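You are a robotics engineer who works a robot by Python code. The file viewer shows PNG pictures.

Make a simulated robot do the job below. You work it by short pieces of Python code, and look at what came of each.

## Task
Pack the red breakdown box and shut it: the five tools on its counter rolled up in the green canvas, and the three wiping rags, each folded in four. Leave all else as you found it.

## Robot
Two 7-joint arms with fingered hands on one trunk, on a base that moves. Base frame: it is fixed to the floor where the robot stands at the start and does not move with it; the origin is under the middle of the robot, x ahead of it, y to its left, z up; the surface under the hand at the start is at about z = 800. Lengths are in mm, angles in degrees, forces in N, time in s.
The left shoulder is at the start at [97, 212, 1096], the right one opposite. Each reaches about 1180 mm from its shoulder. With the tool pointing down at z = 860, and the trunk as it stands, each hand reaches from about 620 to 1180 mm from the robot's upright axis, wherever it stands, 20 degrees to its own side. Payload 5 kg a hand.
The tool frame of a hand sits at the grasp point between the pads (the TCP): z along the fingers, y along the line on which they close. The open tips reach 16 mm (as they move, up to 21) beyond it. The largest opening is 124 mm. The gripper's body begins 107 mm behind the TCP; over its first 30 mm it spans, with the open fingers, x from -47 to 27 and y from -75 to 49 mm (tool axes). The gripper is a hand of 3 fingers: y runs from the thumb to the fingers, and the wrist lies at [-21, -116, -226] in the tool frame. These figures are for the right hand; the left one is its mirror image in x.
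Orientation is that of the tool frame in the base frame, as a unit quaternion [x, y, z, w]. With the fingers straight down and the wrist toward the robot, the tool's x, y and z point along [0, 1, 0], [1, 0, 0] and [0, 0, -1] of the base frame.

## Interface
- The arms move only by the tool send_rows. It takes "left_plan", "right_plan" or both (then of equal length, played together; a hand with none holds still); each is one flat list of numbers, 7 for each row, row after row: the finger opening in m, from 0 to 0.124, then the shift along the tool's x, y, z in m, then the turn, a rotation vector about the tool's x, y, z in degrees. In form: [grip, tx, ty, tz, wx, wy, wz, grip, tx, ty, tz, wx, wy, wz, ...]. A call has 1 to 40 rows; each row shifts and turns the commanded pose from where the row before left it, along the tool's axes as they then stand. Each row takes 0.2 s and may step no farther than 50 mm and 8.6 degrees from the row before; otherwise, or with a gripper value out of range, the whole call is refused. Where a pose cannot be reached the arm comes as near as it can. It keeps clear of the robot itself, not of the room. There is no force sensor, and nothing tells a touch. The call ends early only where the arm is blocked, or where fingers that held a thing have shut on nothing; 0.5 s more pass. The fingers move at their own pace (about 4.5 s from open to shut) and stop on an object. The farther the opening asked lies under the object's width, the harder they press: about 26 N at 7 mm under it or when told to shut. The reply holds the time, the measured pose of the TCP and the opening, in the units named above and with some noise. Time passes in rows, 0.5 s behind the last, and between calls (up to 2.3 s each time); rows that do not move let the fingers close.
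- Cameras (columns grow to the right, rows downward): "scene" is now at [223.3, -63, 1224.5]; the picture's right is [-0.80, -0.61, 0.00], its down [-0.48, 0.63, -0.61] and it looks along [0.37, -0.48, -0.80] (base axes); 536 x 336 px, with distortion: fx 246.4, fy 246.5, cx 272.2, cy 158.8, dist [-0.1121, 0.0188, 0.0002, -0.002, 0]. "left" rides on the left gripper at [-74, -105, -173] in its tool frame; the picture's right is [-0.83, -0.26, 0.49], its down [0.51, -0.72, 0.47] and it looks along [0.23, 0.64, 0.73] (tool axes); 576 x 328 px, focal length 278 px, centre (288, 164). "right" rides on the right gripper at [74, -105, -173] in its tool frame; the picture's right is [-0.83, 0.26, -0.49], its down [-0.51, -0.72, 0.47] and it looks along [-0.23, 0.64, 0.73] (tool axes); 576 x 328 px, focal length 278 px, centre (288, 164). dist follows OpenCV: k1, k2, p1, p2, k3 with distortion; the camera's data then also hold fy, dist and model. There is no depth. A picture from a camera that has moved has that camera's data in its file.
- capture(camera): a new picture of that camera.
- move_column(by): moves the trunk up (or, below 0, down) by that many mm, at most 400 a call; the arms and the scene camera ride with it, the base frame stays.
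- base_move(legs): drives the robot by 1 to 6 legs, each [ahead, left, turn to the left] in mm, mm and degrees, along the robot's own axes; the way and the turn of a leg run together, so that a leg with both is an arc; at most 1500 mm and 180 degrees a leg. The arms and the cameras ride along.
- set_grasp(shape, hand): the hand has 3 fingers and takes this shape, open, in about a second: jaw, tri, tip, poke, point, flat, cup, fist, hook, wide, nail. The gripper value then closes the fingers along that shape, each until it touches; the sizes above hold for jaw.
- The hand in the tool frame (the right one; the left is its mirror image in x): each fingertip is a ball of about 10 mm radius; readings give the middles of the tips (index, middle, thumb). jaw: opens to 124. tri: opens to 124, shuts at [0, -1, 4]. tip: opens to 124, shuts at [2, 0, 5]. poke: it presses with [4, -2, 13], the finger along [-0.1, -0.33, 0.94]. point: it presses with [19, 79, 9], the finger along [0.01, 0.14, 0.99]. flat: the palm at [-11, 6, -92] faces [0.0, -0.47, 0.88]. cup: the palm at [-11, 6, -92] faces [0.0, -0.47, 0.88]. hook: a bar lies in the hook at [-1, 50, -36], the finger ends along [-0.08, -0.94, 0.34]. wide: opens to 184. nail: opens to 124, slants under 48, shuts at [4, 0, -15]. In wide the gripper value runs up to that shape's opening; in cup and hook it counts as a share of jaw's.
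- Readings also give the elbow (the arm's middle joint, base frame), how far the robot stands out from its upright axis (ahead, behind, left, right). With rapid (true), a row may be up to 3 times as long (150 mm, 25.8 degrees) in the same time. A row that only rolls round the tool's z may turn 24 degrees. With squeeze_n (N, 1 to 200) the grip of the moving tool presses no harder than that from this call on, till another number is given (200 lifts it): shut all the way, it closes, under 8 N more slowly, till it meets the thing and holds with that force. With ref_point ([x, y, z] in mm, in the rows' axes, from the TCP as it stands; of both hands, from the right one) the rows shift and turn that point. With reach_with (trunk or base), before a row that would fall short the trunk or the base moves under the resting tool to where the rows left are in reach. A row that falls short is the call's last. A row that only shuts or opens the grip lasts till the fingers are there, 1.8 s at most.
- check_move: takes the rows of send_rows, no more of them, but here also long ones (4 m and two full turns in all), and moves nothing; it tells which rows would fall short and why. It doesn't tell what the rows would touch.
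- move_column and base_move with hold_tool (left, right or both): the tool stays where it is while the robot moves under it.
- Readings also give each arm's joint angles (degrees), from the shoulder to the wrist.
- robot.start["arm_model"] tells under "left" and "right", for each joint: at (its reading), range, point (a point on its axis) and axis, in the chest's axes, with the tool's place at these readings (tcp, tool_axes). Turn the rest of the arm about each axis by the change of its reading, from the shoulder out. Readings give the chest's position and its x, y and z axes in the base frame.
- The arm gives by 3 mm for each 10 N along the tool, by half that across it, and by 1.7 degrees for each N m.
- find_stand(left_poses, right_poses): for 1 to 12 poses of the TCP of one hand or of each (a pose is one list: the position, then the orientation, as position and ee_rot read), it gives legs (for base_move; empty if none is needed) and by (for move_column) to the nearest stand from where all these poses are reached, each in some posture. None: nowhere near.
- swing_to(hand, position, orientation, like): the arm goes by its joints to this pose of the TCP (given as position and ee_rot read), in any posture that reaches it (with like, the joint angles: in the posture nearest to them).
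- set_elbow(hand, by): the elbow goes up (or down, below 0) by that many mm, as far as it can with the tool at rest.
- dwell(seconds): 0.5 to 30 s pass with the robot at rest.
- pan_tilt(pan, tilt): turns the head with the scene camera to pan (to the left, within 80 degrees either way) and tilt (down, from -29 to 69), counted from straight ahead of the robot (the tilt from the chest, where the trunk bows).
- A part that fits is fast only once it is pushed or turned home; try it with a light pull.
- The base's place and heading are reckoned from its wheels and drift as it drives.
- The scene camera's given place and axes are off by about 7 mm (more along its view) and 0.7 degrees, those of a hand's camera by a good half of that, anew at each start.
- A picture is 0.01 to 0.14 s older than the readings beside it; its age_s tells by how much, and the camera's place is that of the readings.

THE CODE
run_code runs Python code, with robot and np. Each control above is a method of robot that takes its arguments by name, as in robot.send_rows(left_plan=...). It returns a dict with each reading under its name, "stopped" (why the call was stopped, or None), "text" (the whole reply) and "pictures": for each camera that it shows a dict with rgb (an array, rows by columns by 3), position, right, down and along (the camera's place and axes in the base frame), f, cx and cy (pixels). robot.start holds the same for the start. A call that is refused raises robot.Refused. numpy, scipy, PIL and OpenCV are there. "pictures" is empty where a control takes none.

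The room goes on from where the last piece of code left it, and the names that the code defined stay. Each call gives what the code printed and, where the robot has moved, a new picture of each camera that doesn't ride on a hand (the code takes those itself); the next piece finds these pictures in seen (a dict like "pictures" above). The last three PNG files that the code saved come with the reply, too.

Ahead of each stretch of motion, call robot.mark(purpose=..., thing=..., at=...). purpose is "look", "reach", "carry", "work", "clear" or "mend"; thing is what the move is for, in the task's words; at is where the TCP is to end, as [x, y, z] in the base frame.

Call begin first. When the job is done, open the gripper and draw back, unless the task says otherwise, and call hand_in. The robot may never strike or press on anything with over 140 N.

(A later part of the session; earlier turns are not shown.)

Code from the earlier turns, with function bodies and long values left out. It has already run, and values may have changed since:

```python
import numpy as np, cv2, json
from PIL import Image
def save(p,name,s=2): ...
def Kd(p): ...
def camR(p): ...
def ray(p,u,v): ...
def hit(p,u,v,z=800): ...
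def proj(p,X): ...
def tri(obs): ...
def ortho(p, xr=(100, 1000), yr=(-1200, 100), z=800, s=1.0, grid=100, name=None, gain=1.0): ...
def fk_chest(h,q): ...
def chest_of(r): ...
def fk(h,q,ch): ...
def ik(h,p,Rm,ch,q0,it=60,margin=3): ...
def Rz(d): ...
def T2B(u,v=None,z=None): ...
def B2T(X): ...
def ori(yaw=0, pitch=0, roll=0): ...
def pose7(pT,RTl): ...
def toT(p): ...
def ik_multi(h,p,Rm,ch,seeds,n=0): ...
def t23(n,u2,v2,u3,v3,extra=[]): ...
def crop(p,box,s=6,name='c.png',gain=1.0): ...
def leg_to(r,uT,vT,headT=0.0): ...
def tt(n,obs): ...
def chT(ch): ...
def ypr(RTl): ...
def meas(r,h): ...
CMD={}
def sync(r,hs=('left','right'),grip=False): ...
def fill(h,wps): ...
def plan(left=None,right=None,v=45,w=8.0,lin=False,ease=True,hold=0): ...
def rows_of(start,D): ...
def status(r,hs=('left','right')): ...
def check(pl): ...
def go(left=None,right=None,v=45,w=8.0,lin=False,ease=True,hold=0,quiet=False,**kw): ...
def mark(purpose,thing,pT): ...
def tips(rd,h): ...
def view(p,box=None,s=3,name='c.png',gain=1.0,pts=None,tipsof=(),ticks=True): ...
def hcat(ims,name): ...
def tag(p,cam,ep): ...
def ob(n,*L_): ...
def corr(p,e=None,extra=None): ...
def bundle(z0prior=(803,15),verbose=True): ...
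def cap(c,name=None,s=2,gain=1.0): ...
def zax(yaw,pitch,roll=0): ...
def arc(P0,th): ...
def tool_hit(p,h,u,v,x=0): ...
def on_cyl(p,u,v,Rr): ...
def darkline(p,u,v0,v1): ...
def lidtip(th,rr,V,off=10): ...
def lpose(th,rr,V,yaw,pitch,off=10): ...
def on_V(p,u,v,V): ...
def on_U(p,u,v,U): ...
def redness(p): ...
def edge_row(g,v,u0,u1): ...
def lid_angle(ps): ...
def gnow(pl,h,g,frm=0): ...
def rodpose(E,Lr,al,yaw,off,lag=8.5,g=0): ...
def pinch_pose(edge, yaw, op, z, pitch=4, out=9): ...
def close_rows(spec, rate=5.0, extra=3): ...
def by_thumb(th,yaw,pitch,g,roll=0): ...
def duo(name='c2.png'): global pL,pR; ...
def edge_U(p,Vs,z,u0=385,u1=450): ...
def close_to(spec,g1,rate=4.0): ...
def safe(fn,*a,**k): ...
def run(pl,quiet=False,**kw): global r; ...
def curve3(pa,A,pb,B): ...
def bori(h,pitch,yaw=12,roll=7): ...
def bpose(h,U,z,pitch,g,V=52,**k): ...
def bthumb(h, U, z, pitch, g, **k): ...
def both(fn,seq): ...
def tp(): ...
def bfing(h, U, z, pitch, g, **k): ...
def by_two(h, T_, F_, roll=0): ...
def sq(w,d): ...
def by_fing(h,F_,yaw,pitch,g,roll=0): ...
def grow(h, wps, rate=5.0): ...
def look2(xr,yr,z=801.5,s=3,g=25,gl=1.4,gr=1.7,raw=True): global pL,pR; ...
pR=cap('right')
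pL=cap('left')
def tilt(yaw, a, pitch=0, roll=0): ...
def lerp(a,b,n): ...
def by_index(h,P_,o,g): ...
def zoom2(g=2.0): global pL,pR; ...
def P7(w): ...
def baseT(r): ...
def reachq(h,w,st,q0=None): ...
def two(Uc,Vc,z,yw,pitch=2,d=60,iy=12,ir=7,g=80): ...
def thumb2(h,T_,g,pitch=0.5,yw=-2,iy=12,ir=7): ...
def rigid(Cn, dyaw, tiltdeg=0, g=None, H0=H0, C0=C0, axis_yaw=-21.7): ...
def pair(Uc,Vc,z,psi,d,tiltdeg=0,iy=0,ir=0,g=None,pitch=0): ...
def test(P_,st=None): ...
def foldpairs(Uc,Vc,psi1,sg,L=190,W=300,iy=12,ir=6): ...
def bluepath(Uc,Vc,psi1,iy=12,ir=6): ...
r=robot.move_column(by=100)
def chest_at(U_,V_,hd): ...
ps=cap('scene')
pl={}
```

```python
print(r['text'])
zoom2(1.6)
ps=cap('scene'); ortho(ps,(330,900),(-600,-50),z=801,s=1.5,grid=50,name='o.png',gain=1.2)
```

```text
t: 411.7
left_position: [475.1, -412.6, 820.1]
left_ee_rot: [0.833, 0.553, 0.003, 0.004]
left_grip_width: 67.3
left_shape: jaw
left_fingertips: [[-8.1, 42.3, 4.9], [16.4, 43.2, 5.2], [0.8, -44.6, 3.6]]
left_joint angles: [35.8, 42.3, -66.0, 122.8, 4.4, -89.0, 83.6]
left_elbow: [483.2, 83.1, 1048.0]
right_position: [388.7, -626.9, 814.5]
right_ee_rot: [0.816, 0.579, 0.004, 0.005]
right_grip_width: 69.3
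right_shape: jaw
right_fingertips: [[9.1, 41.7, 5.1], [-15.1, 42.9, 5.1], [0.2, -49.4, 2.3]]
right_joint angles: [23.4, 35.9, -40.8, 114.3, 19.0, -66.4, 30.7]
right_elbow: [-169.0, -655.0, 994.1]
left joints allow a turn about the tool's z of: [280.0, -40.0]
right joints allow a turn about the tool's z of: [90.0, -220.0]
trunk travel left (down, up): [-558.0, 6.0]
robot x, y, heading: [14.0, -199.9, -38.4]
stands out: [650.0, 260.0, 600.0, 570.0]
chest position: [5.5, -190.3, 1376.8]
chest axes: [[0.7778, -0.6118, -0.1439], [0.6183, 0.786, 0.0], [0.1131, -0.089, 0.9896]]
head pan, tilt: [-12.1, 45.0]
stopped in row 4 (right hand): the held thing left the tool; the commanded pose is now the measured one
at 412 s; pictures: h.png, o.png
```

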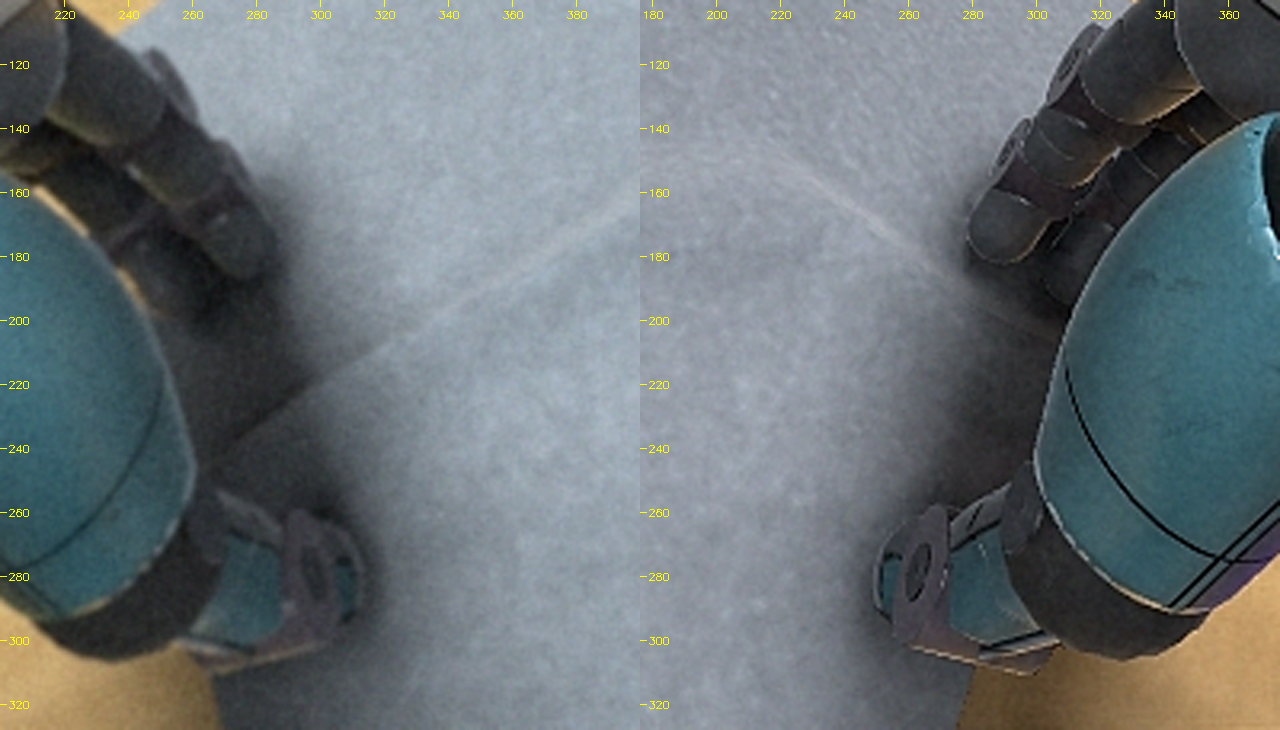

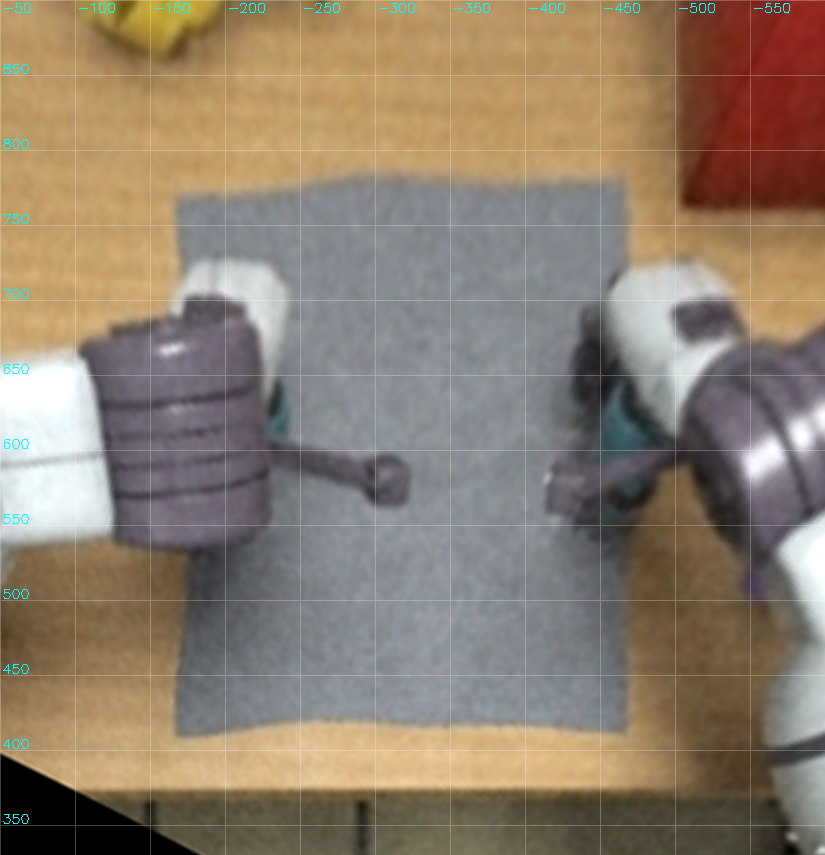

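```python
for h in CMD: CMD[h][6]=r[h+'_grip_width']
mark('mend','blue wiping rag',[596,-443,812])
run({'right':np.array([[591,-443,818.5,2,0.4,0,70],[596,-443,818.5,2,0.3,0,75],[596.5,-443,815,2,0.3,0,75],[596.5,-443,811.5,2,0.3,0,75]],float)}); tp()
print(r['right_fingertips'])
ps=cap('scene'); ortho(ps,(370,830),(-540,-120),z=801,s=2.2,grid=25,name='o.png',gain=1.2)
```

```text
right at [596.9, -442.6, 813.7, 2.0, 0.2, 0.3, 74.2] err [0.4, 0.4, 2.2, 0.0, -0.1, 0.3] q [24, 35, -41, 113, 20, -67, 30] elb [89.0, -669.0, 993.0]
[[635.0, -221.0, 815.0], [636.0, -197.0, 816.0], [548.0, -211.0, 815.0]] [[643.0, -432.0, 810.0], [645.0, -457.0, 808.0], [548.0, -444.0, 811.0]] 66.3 74.2
[[8.9, 46.7, 4.3], [-16.0, 47.2, 5.4], [0.2, -49.4, 2.3]]
at 413 s; pictures: scene, o.png
```

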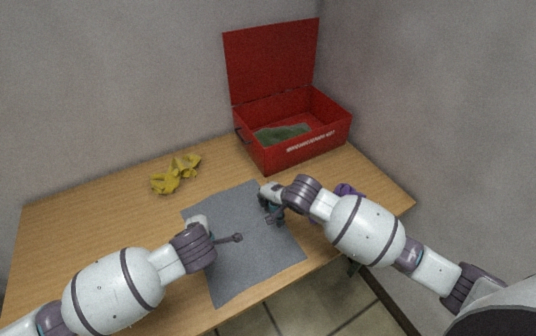

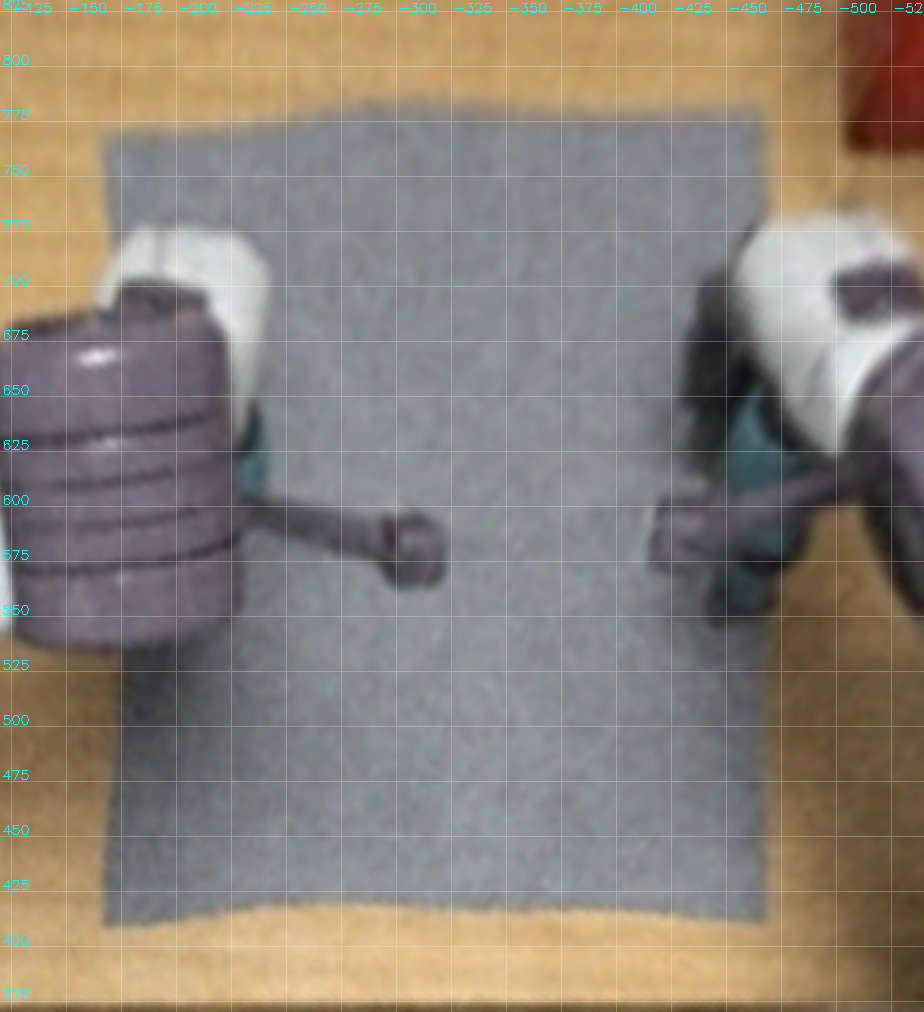

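```python
mark('work','blue wiping rag',[596,-443,812])
def closing(spec,g1,rate=4.0,pre=None):
    N=int(np.ceil(max(CMD[h][6]-g1 for h in spec)/rate)); out={}
    for h,(fx,dz,dp) in spec.items():
        c=CMD[h].copy(); y=ori(*c[3:6])[:,1].copy(); y[2]=0; D=[]
        for i in range(1,N+1):
            f=i/N; d=c.copy(); d[6]=c[6]+(g1-c[6])*f; d[:3]+=fx*y*(c[6]-d[6])/2; d[2]+=dz*f+(pre or {}).get(h,0); d[4]+=dp*f; D.append(d)
        out[h]=np.array(D)
    return out
try: run(closing({'left':(0,-0.5,0.2),'right':(0,-0.8,0.2)},34,pre={'left':-3.0}))
except RuntimeError:
    for h in CMD: CMD[h][6]=r[h+'_grip_width']
tp(); print(r['left_fingertips'],r['right_fingertips'])
zoom2(1.6)
ps=cap('scene'); ortho(ps,(370,830),(-540,-120),z=801,s=2.2,grid=25,name='o.png',gain=1.2)
```

```text
STOP: stopped in row 8 (right hand): the held thing left the tool; the commanded pose is now the measured one ['stopped in row 8 (right hand): the held thing left the tool; the commanded pose is now the measured one']
left at [593.2, -212.2, 820.5, -1.5, 0.5, -0.1, 45.9] err [0.7, -0.4, 3.9, -0.0, -0.3, -0.1] q [36, 42, -66, 123, 4, -89, 84] elb [419.0, 251.0, 1047.0]
right at [597.8, -442.5, 814.7, 2.0, 0.3, 0.1, 47.5] err [1.3, 0.5, 4.0, 0.0, -0.2, 0.1] q [24, 35, -41, 113, 20, -67, 30] elb [89.0, -669.0, 993.0]
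[[624.0, -221.0, 816.0], [624.0, -197.0, 816.0], [556.0, -211.0, 815.0]] [[630.0, -433.0, 810.0], [631.0, -458.0, 811.0], [559.0, -445.0, 810.0]] 45.9 47.5
[[-7.9, 31.2, 4.7], [16.1, 30.8, 4.9], [0.0, -36.8, 4.8]] [[8.4, 32.7, 5.1], [-16.2, 32.9, 4.3], [-0.7, -39.0, 4.0]]
at 420 s; pictures: scene, h.png, o.png
```

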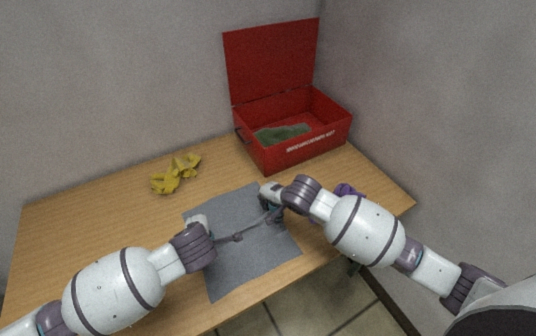

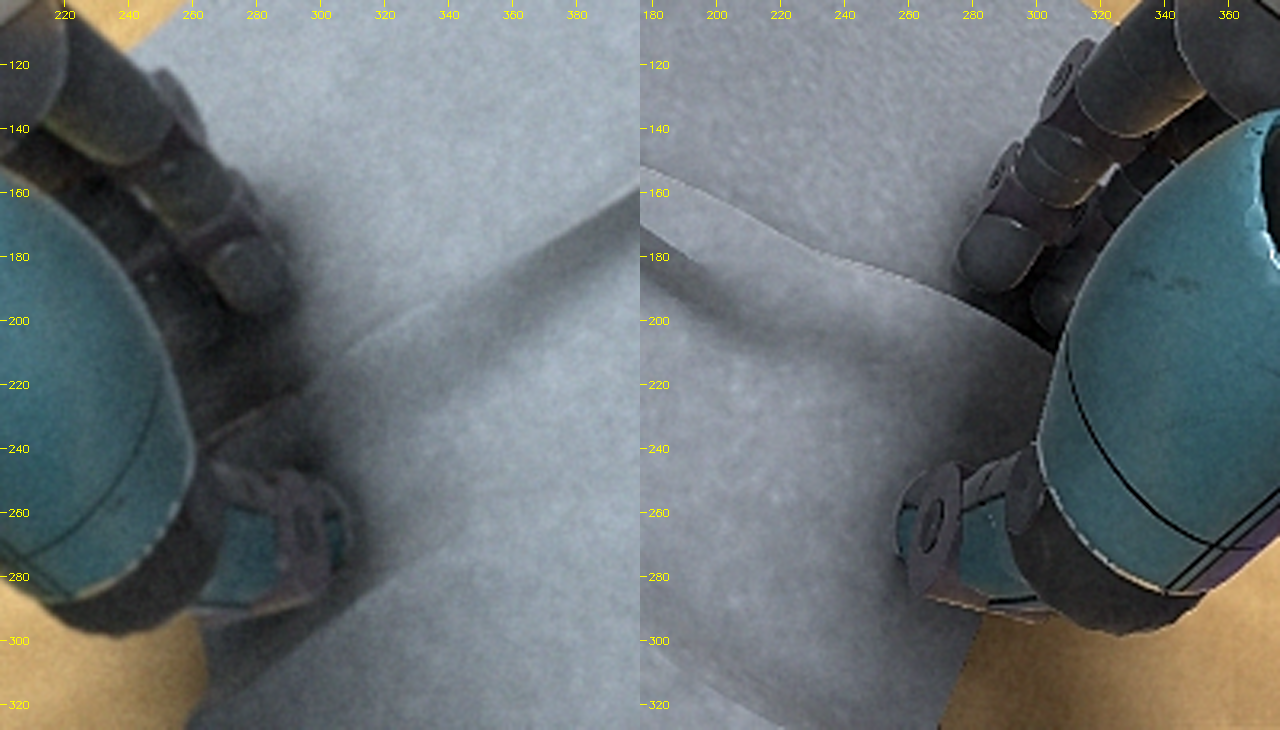

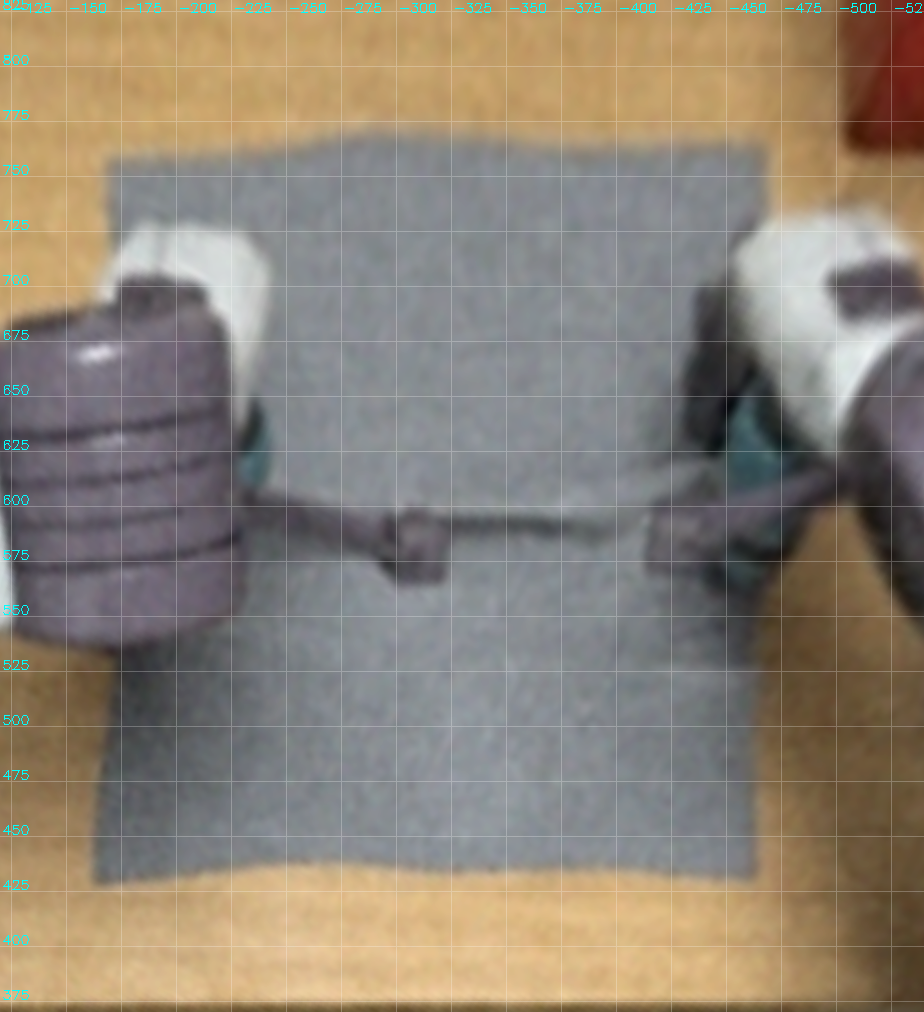

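```python
pl={}
for h in ('left','right'):
    c=CMD[h].copy(); a=c.copy(); a[2]-=3.0; a[6]=0; b_=a.copy(); b_[2]-=0.3
    pl[h]=np.array([a,b_])
try: run(pl)
except RuntimeError:
    for h in CMD: CMD[h][6]=r[h+'_grip_width']
tp(); print(r['left_fingertips'],r['right_fingertips'])
zoom2(1.6)
ps=cap('scene'); ortho(ps,(370,830),(-540,-120),z=801,s=2.2,grid=25,name='o.png',gain=1.2)
```

```text
left at [591.2, -213.0, 820.2, -1.7, 0.2, -0.1, 24.4] err [-2.0, -0.8, 3.0, -0.2, -0.3, -0.1] q [36, 42, -66, 122, 5, -89, 83] elb [419.0, 251.0, 1047.0]
right at [596.5, -442.0, 814.1, 2.1, 0.1, 0.1, 29.0] err [-1.3, 0.5, 2.7, 0.1, -0.3, 0.0] q [24, 35, -41, 113, 20, -67, 30] elb [90.0, -668.0, 993.0]
[[612.0, -221.0, 815.0], [611.0, -198.0, 815.0], [565.0, -212.0, 816.0]] [[618.0, -433.0, 809.0], [617.0, -456.0, 809.0], [566.0, -443.0, 810.0]] 24.4 29.0
[[-7.5, 21.1, 4.9], [16.1, 19.4, 5.5], [0.1, -26.3, 4.4]] [[8.1, 21.3, 4.9], [-14.6, 19.5, 5.4], [0.2, -30.4, 3.9]]
at 423 s; pictures: scene, h.png, o.png
```

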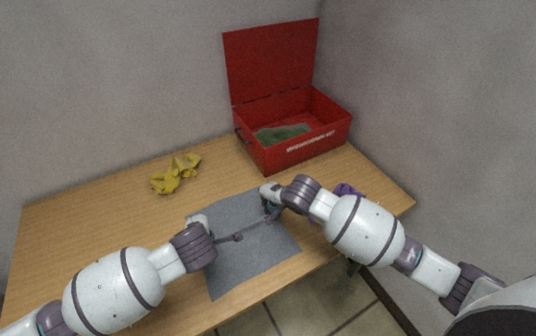

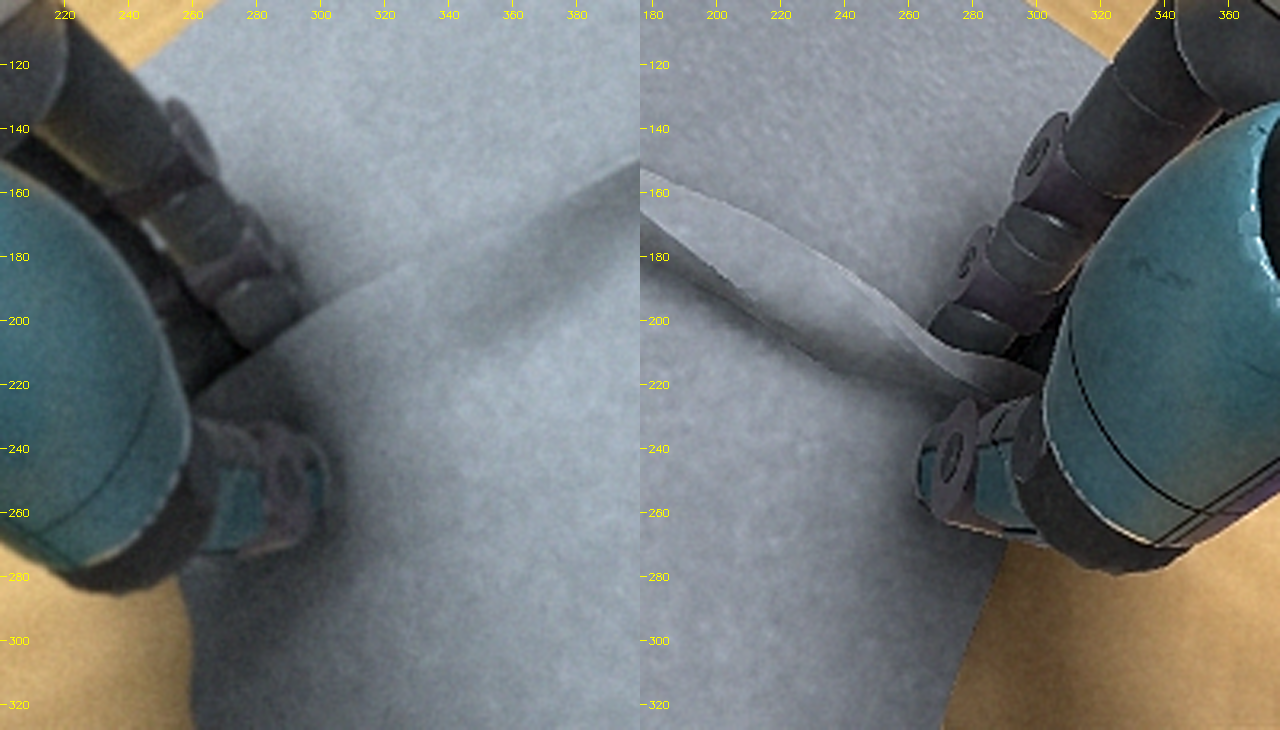

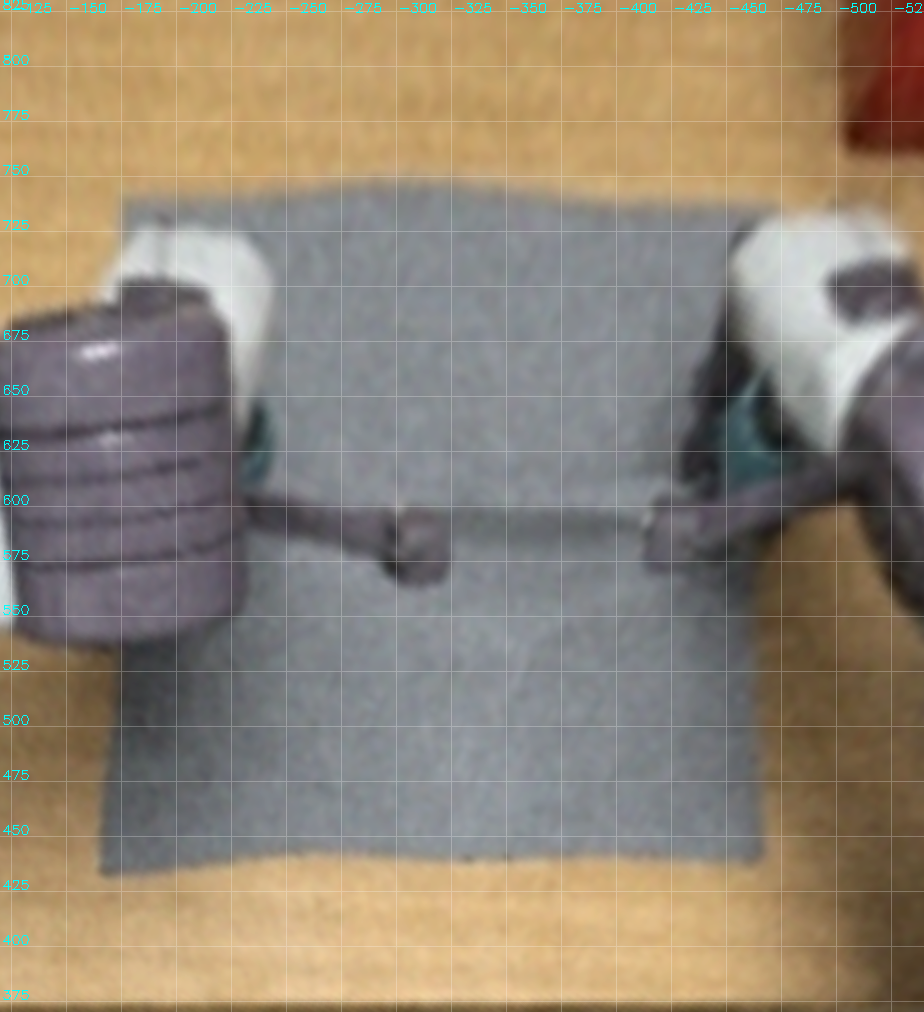

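```python
pl={}
for h in ('left','right'):
    c=CMD[h].copy(); a=c.copy(); a[2]+=1.5; b_=a.copy(); b_[2]+=1.0
    pl[h]=np.array([a,b_,b_])
try: run(pl)
except RuntimeError:
    for h in CMD: CMD[h][6]=0
tp(); print(r['left_fingertips'],r['right_fingertips'],r['t'])
zoom2(1.6)
```

```text
left at [592.6, -213.0, 820.7, -1.5, 0.5, -0.1, 0.0] err [-0.6, -0.8, 1.0, 0.0, 0.0, 0.0] q [36, 42, -66, 123, 4, -89, 83] elb [419.0, 251.0, 1047.0]
right at [597.2, -441.9, 814.8, 1.9, 0.4, 0.1, 0.0] err [-0.5, 0.5, 0.9, -0.1, 0.1, 0.1] q [24, 35, -41, 113, 20, -67, 30] elb [89.0, -668.0, 993.0]
[[597.0, -221.0, 816.0], [594.0, -199.0, 816.0], [581.0, -214.0, 815.0]] [[599.0, -433.0, 810.0], [599.0, -458.0, 809.0], [582.0, -443.0, 810.0]] 0.0 0.0
[[-7.4, 5.0, 5.2], [14.4, 1.2, 4.6], [-0.9, -11.6, 5.6]] [[8.4, 1.7, 5.1], [-15.8, 1.3, 5.3], [-0.7, -15.5, 4.5]] 423.9
at 424 s; pictures: scene, h.png
```

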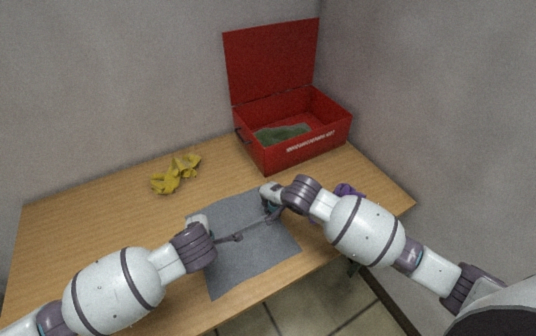

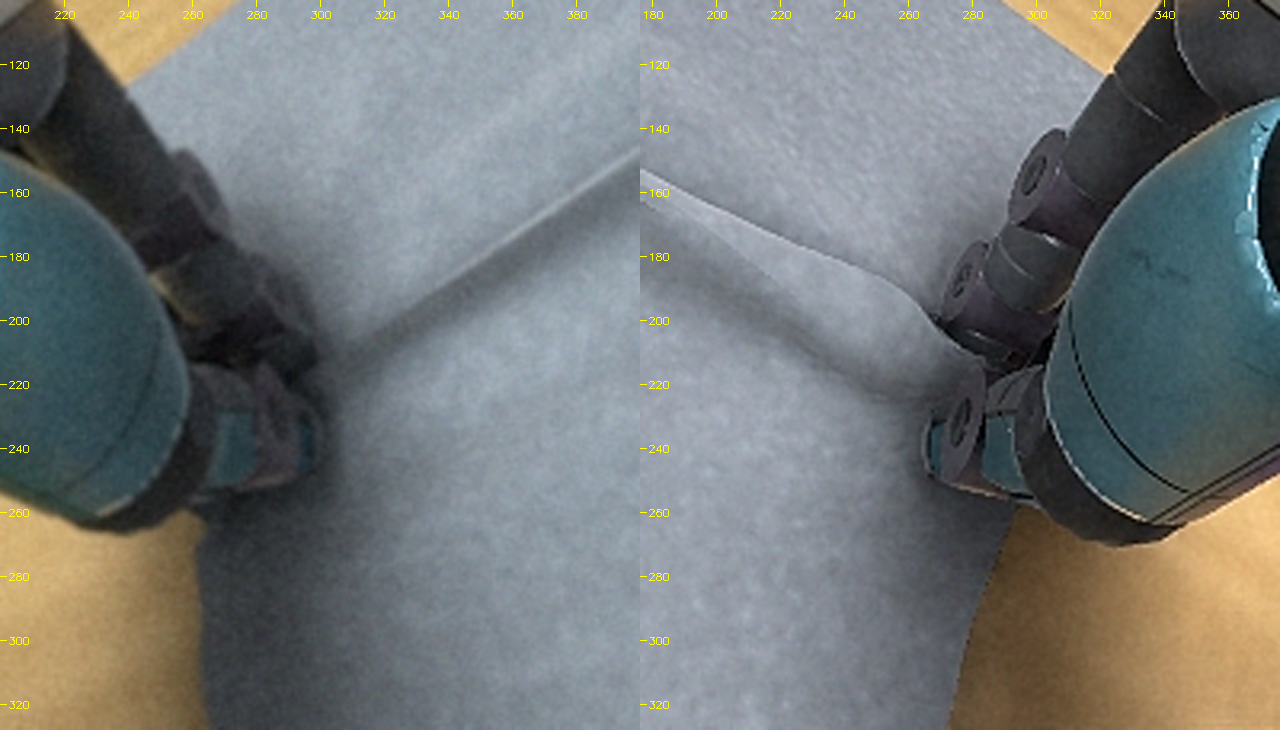

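```python
ps=cap('scene'); ortho(ps,(370,830),(-540,-120),z=801,s=2.2,grid=25,name='o.png',gain=1.2)
mark('carry','blue wiping rag',[640,-400,985])
L_,R_=CMD['left'].copy(),CMD['right'].copy()
safe(go,left=[[L_[0]+2,L_[1]-1,L_[2]+30,None,None,None,0]],right=[[R_[0]+2,R_[1]+1,R_[2]+30,None,None,None,0]],v=12); tp()
zoom2(1.6)
```

```text
left at [595.2, -213.4, 848.5, -1.5, 0.7, -0.0, 0.0] err [-0.0, -0.2, -1.2, 0.0, 0.2, 0.0] q [37, 42, -64, 125, 6, -92, 82] elb [425.0, 251.0, 1052.0]
right at [599.9, -441.9, 841.4, 2.1, 0.5, -0.1, 0.0] err [0.1, -0.4, -2.5, 0.1, 0.2, -0.1] q [26, 35, -40, 115, 21, -70, 30] elb [97.0, -673.0, 997.0]
[[600.0, -221.0, 843.0], [597.0, -199.0, 844.0], [584.0, -214.0, 843.0]] [[601.0, -433.0, 836.0], [602.0, -458.0, 836.0], [585.0, -443.0, 838.0]] 0.0 0.0
at 428 s; pictures: scene, o.png, h.png
```

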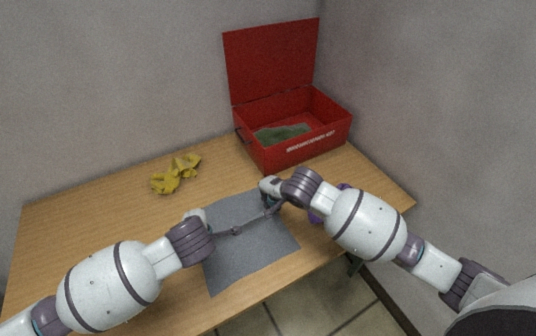

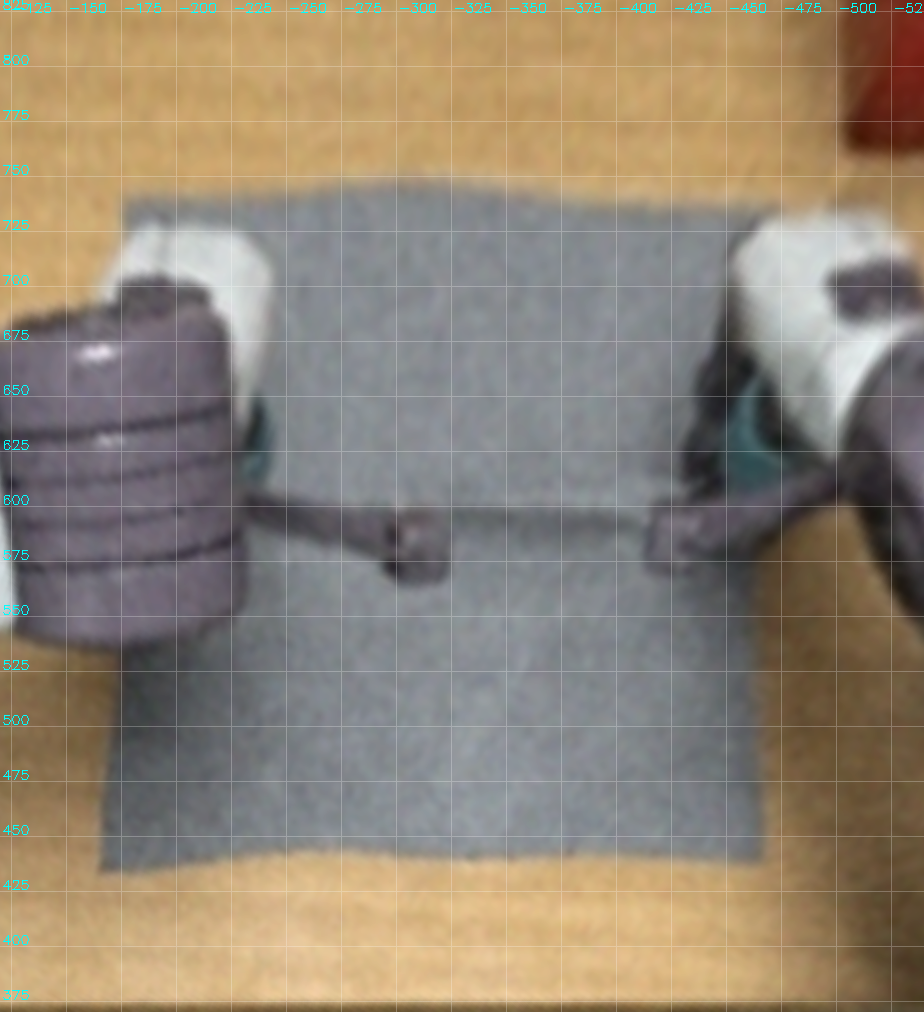

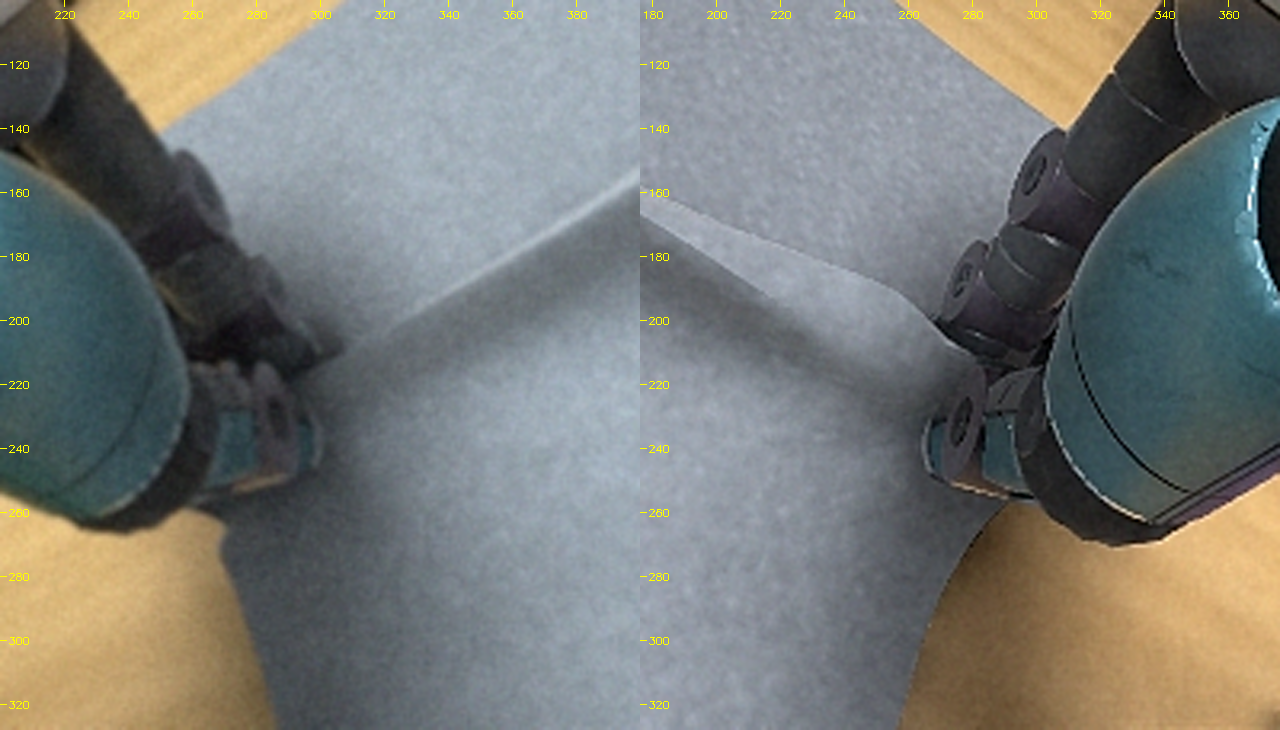

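```python
def lp(Uc,Vc,psi,s,z,tl,d=114,iy=8,ir=3,g=0,psih=None):
    e=Rz(psi)@[s,0,0]; return pair(Uc+e[0],Vc+e[1],z,psi if psih is None else psih,d,tl,iy,ir,g)
C1=(678,-250); PS1=-58
W=[pair(600,-322,915,-6,114,0,3,1,0),pair(606,-250,975,-32,114,-6,6,2,0),
   lp(*C1,PS1,-105,970,-12,psih=-52),lp(*C1,PS1,-58,942,-18),lp(*C1,PS1,10,890,-25),lp(*C1,PS1,72,836,-30)]
for w in W: print(np.round(w['left'][:6]),np.round(w['right'][:6]),test(w))
print(test(pair(*C1,812,PS1+90,65,0,10,5,84,1)))
pl=plan(left=[w['left'] for w in W],right=[w['right'] for w in W],v=[25,28,28,22,22,18],w=5); res=check(pl)
```

```text
[ 612. -209.  919.   -9.   -0.   -1.] [ 588. -435.  915.   -3.   -0.    1.]   l J4 130 J6 -84 J7 92 e0,0 elbV 274  r J4 123 J6 -63 J7 75 e0,0 elbV -805
[ 666. -153.  979.  -38.   -6.   -3.] [ 546. -347.  975.  -26.   -6.    3.]   l J4 124 J6 -58 J7 49 e0,0 elbV 348  r J4 130 J6 -93 J7 101 e0,0 elbV -752
[712. -91. 974. -59. -12.  -5.] [ 533. -231.  970.  -45.  -12.    5.]   l J4 111 J6 -53 J7 4 e0,0 elbV 358  r J4 126 J6 -110 J7 123 e0,0 elbV -645
[ 744. -140.  946.  -65.  -18.   -5.] [ 551. -261.  942.  -51.  -18.    5.]   l J4 100 J6 -58 J7 -2 e0,0 elbV 285  r J4 122 J6 -103 J7 124 e0,0 elbV -674
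[ 780. -198.  894.  -64.  -25.   -6.] [ 587. -319.  890.  -52.  -25.    6.]   l J4 85 J6 -62 J7 -4 e0,0 elbV 190  r J4 114 J6 -89 J7 115 e0,0 elbV -714
[ 813. -251.  840.  -63.  -30.   -7.] [ 619. -371.  836.  -53.  -30.    7.]   l J4 67 J6 -64 J7 -9 e0,0 elbV 91  r J4 103 J6 -78 J7 105 e0,0 elbV -728
  l J4 117 J6 -94 J7 116 e0,0 elbV 233  r J4 89 J6 -18 J7 17 e0,0 elbV -680
check(27 rows): every row is in reach
left fingertips at the last pose, as now bent (base frame): [[658.0, -532.0, 833.0], [681.0, -526.0, 832.0], [665.0, -516.0, 840.0]]
right fingertips at the last pose, as now bent (base frame): [[451.0, -568.0, 830.0], [427.0, -575.0, 827.0], [437.0, -558.0, 838.0]]
at 431 s; pictures: scene
```

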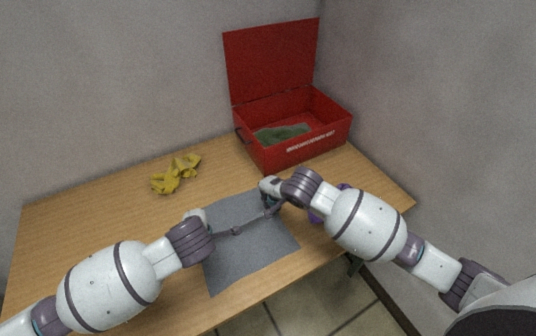

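```python
mark('carry','blue wiping rag',W[2]['right'])
safe(go,left=[w['left'] for w in W[:3]],right=[w['right'] for w in W[:3]],v=[22,25,22],w=4.5); tp()
look2(None,None)
ps=cap('scene'); view(ps,(130,130,330,336),4,'c.png',1.2)
```

```text
left at [712.5, -91.4, 972.9, -59.4, -11.9, -4.9, 0.0] err [0.3, -0.7, -1.1, -0.2, -0.0, -0.3] q [55, 62, -57, 110, 75, -66, 1] elb [464.0, 353.0, 1216.0]
right at [532.4, -232.3, 967.4, -44.8, -11.9, 4.9, 0.0] err [-0.1, -1.1, -2.6, -0.0, 0.0, 0.3] q [60, 22, -78, 126, 33, -115, 115] elb [338.0, -627.0, 1099.0]
[[707.0, -99.0, 966.0], [725.0, -84.0, 968.0], [706.0, -81.0, 970.0]] [[540.0, -227.0, 962.0], [522.0, -243.0, 961.0], [521.0, -222.0, 967.0]] 0.0 0.0
at 438 s; pictures: scene, h.png, c.png
```

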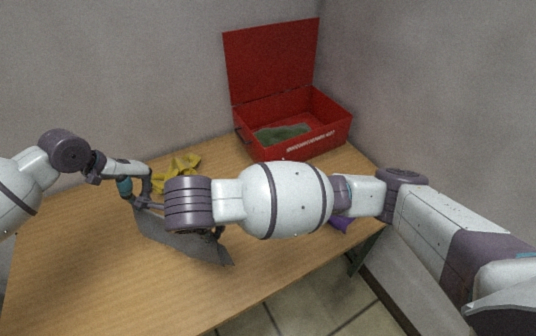

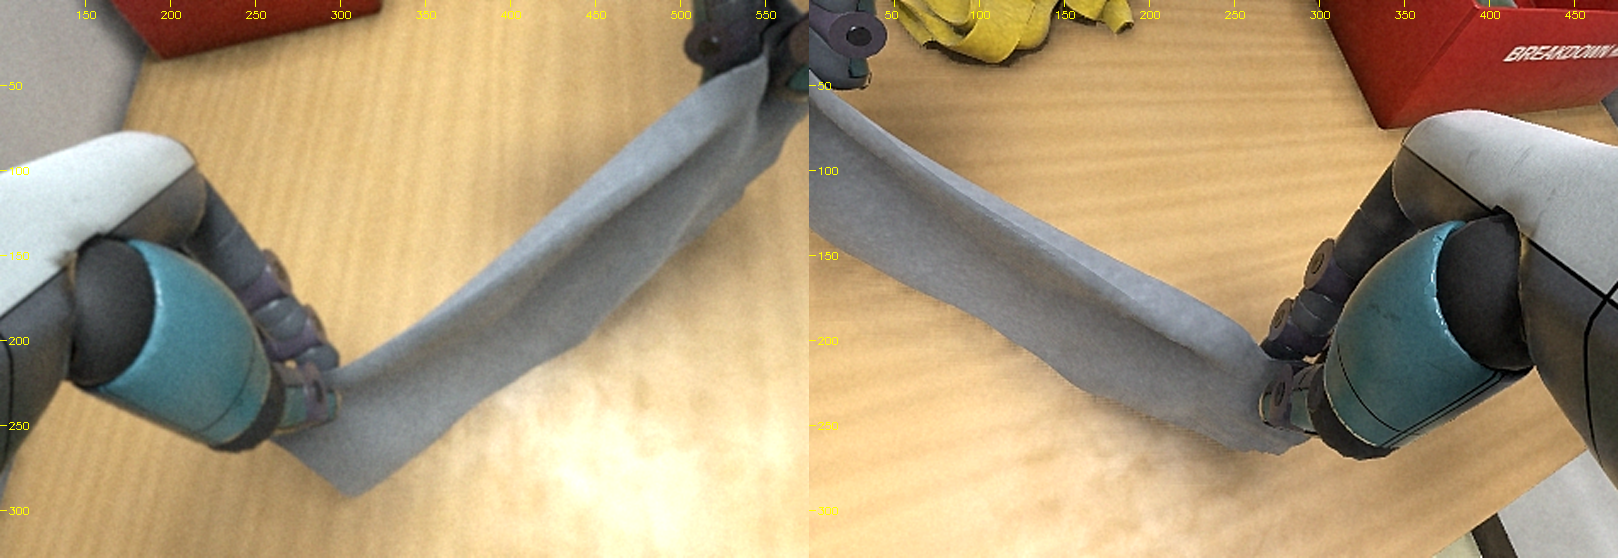

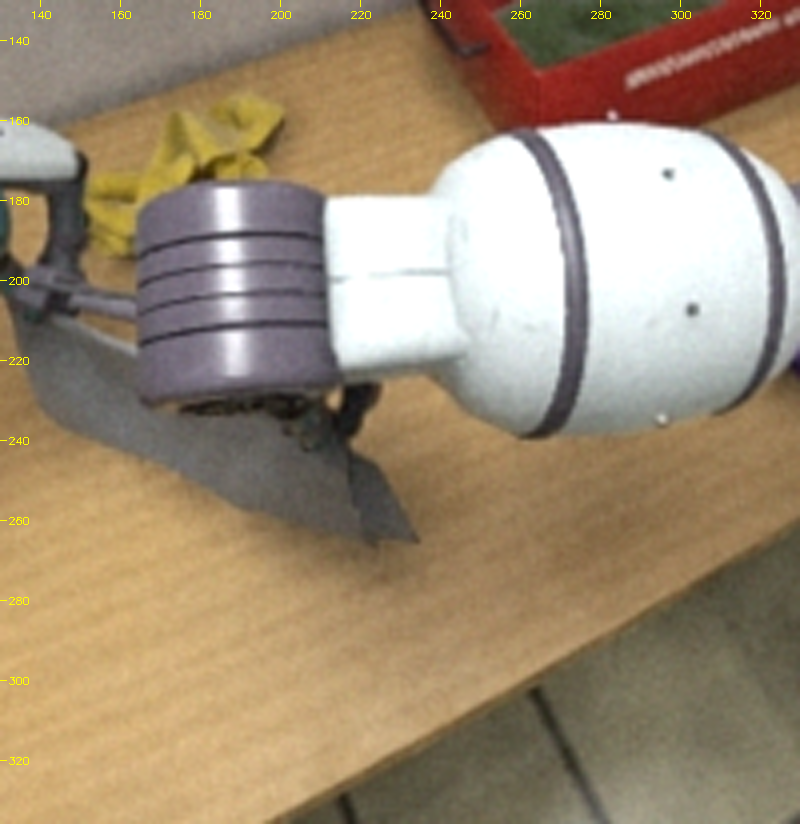

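```python
print(tri([(pL,308,291),(ps,142,234)]))
for uv in [(224,266),(234.5,265.5)]:
    print([hit(ps,*uv,z).round(0).tolist() for z in (800,815,830)])
view(pR,(0,100,340,328),3,'c.png',1.7)
```

```text
(array([731.56395231, -31.73284887, 810.2273852 ]), [0.7, 0.7])
[[511.0, -235.0, 800.0], [505.0, -235.0, 815.0], [498.0, -234.0, 830.0]]
[[498.0, -263.0, 800.0], [491.0, -263.0, 815.0], [485.0, -262.0, 830.0]]
at 438 s; pictures: c.png
```

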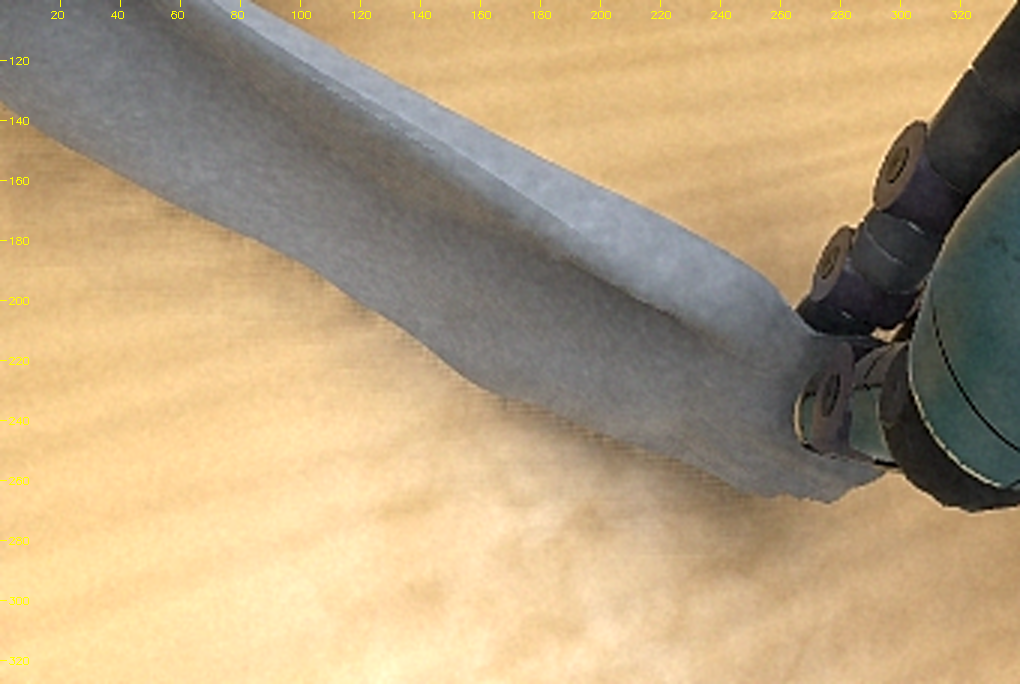

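```python
mark('work','blue wiping rag',W[-1]['right'])
safe(go,left=[w['left'] for w in W[3:]],right=[w['right'] for w in W[3:]],v=[20,20,16],w=4.5); tp()
look2(None,None)
ps=cap('scene'); ortho(ps,(450,920),(-520,-20),z=803,s=1.8,grid=50,name='o.png',gain=1.2)
```

```text
left at [812.6, -250.8, 839.0, -63.5, -30.1, -6.8, 0.0] err [-0.2, -0.1, -1.0, -0.1, -0.2, -0.2] q [66, 27, -68, 66, 70, -78, -12] elb [573.0, 89.0, 1151.0]
right at [620.3, -372.0, 833.7, -52.7, -30.0, 6.7, 0.0] err [0.8, -0.5, -2.3, -0.2, -0.1, 0.1] q [57, 35, -73, 103, 48, -84, 100] elb [261.0, -711.0, 1111.0]
[[805.0, -256.0, 832.0], [824.0, -243.0, 832.0], [808.0, -240.0, 842.0]] [[628.0, -367.0, 828.0], [607.0, -380.0, 827.0], [611.0, -361.0, 838.0]] 0.0 0.0
at 444 s; pictures: scene, h.png, o.png
```

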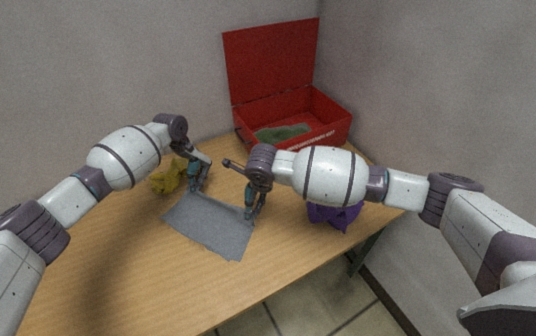

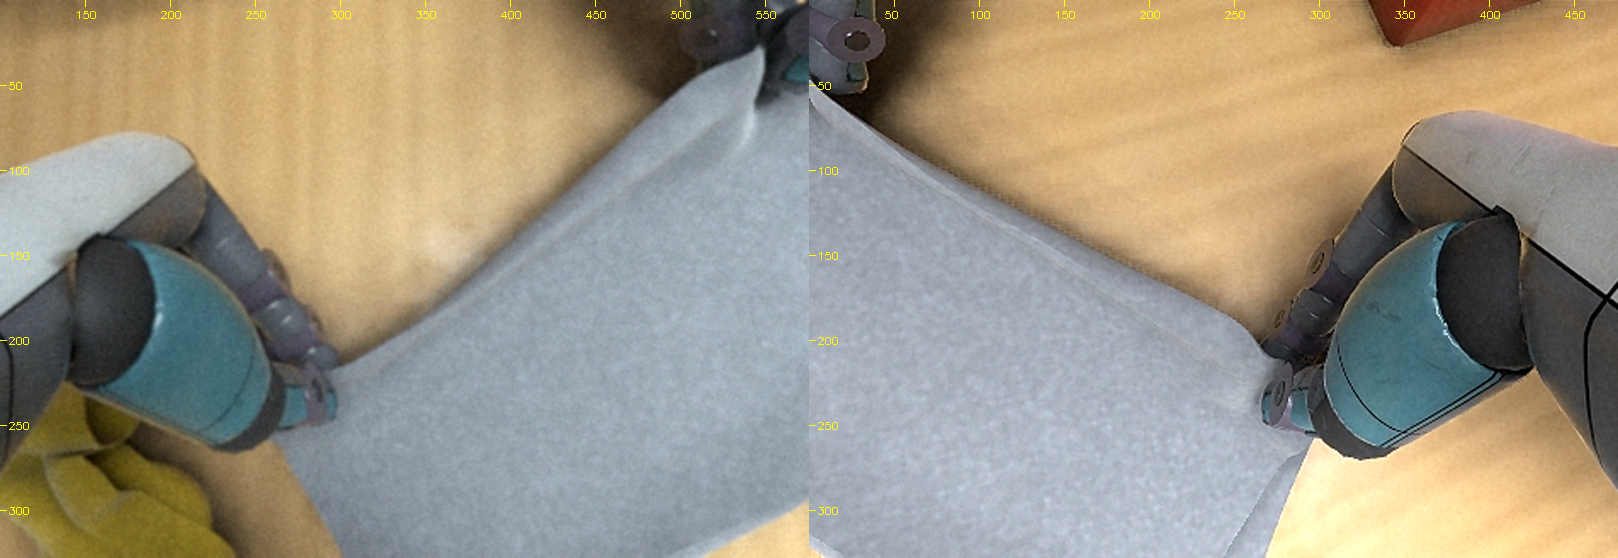

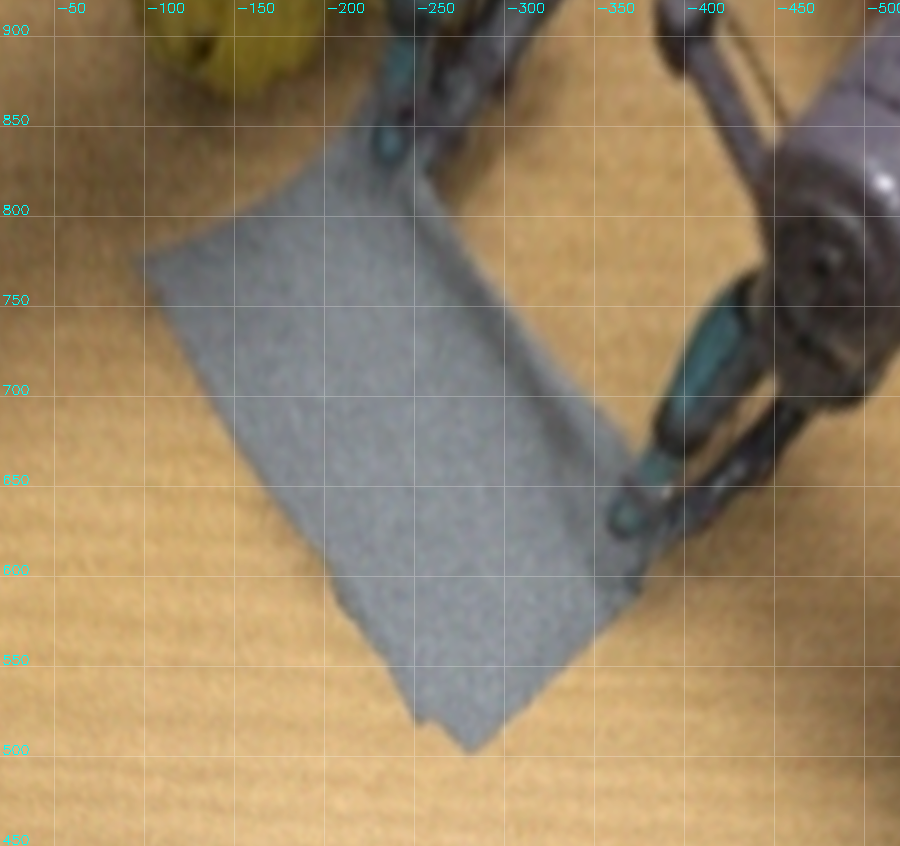

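```python
def avg(cam,n=4):
    P_=[cap(cam) for _ in range(n)]; q=dict(P_[0]); q['rgb']=np.mean([np.asarray(p['rgb']).astype(float) for p in P_],0).round().astype(np.uint8); return q
def enh(im,lo=None,hi=None):
    im=im.astype(float); lo=np.percentile(im,2) if lo is None else lo; hi=np.percentile(im,98) if hi is None else hi
    return np.clip((im-lo)/(hi-lo)*255,0,255).astype(np.uint8)
ps=avg('scene',6)
Image.fromarray(enh(view(ps,(150,175,275,275),9,None,1.0),60,170)).save('c.png')
pL=avg('left',2);pR=avg('right',2)
Image.fromarray(np.vstack([view(pL,(200,130,576,328),3,None,1.3),view(pR,(0,130,376,328),3,None,1.5)])).save('h.png')
```

```text
at 452 s; pictures: c.png, h.png
```

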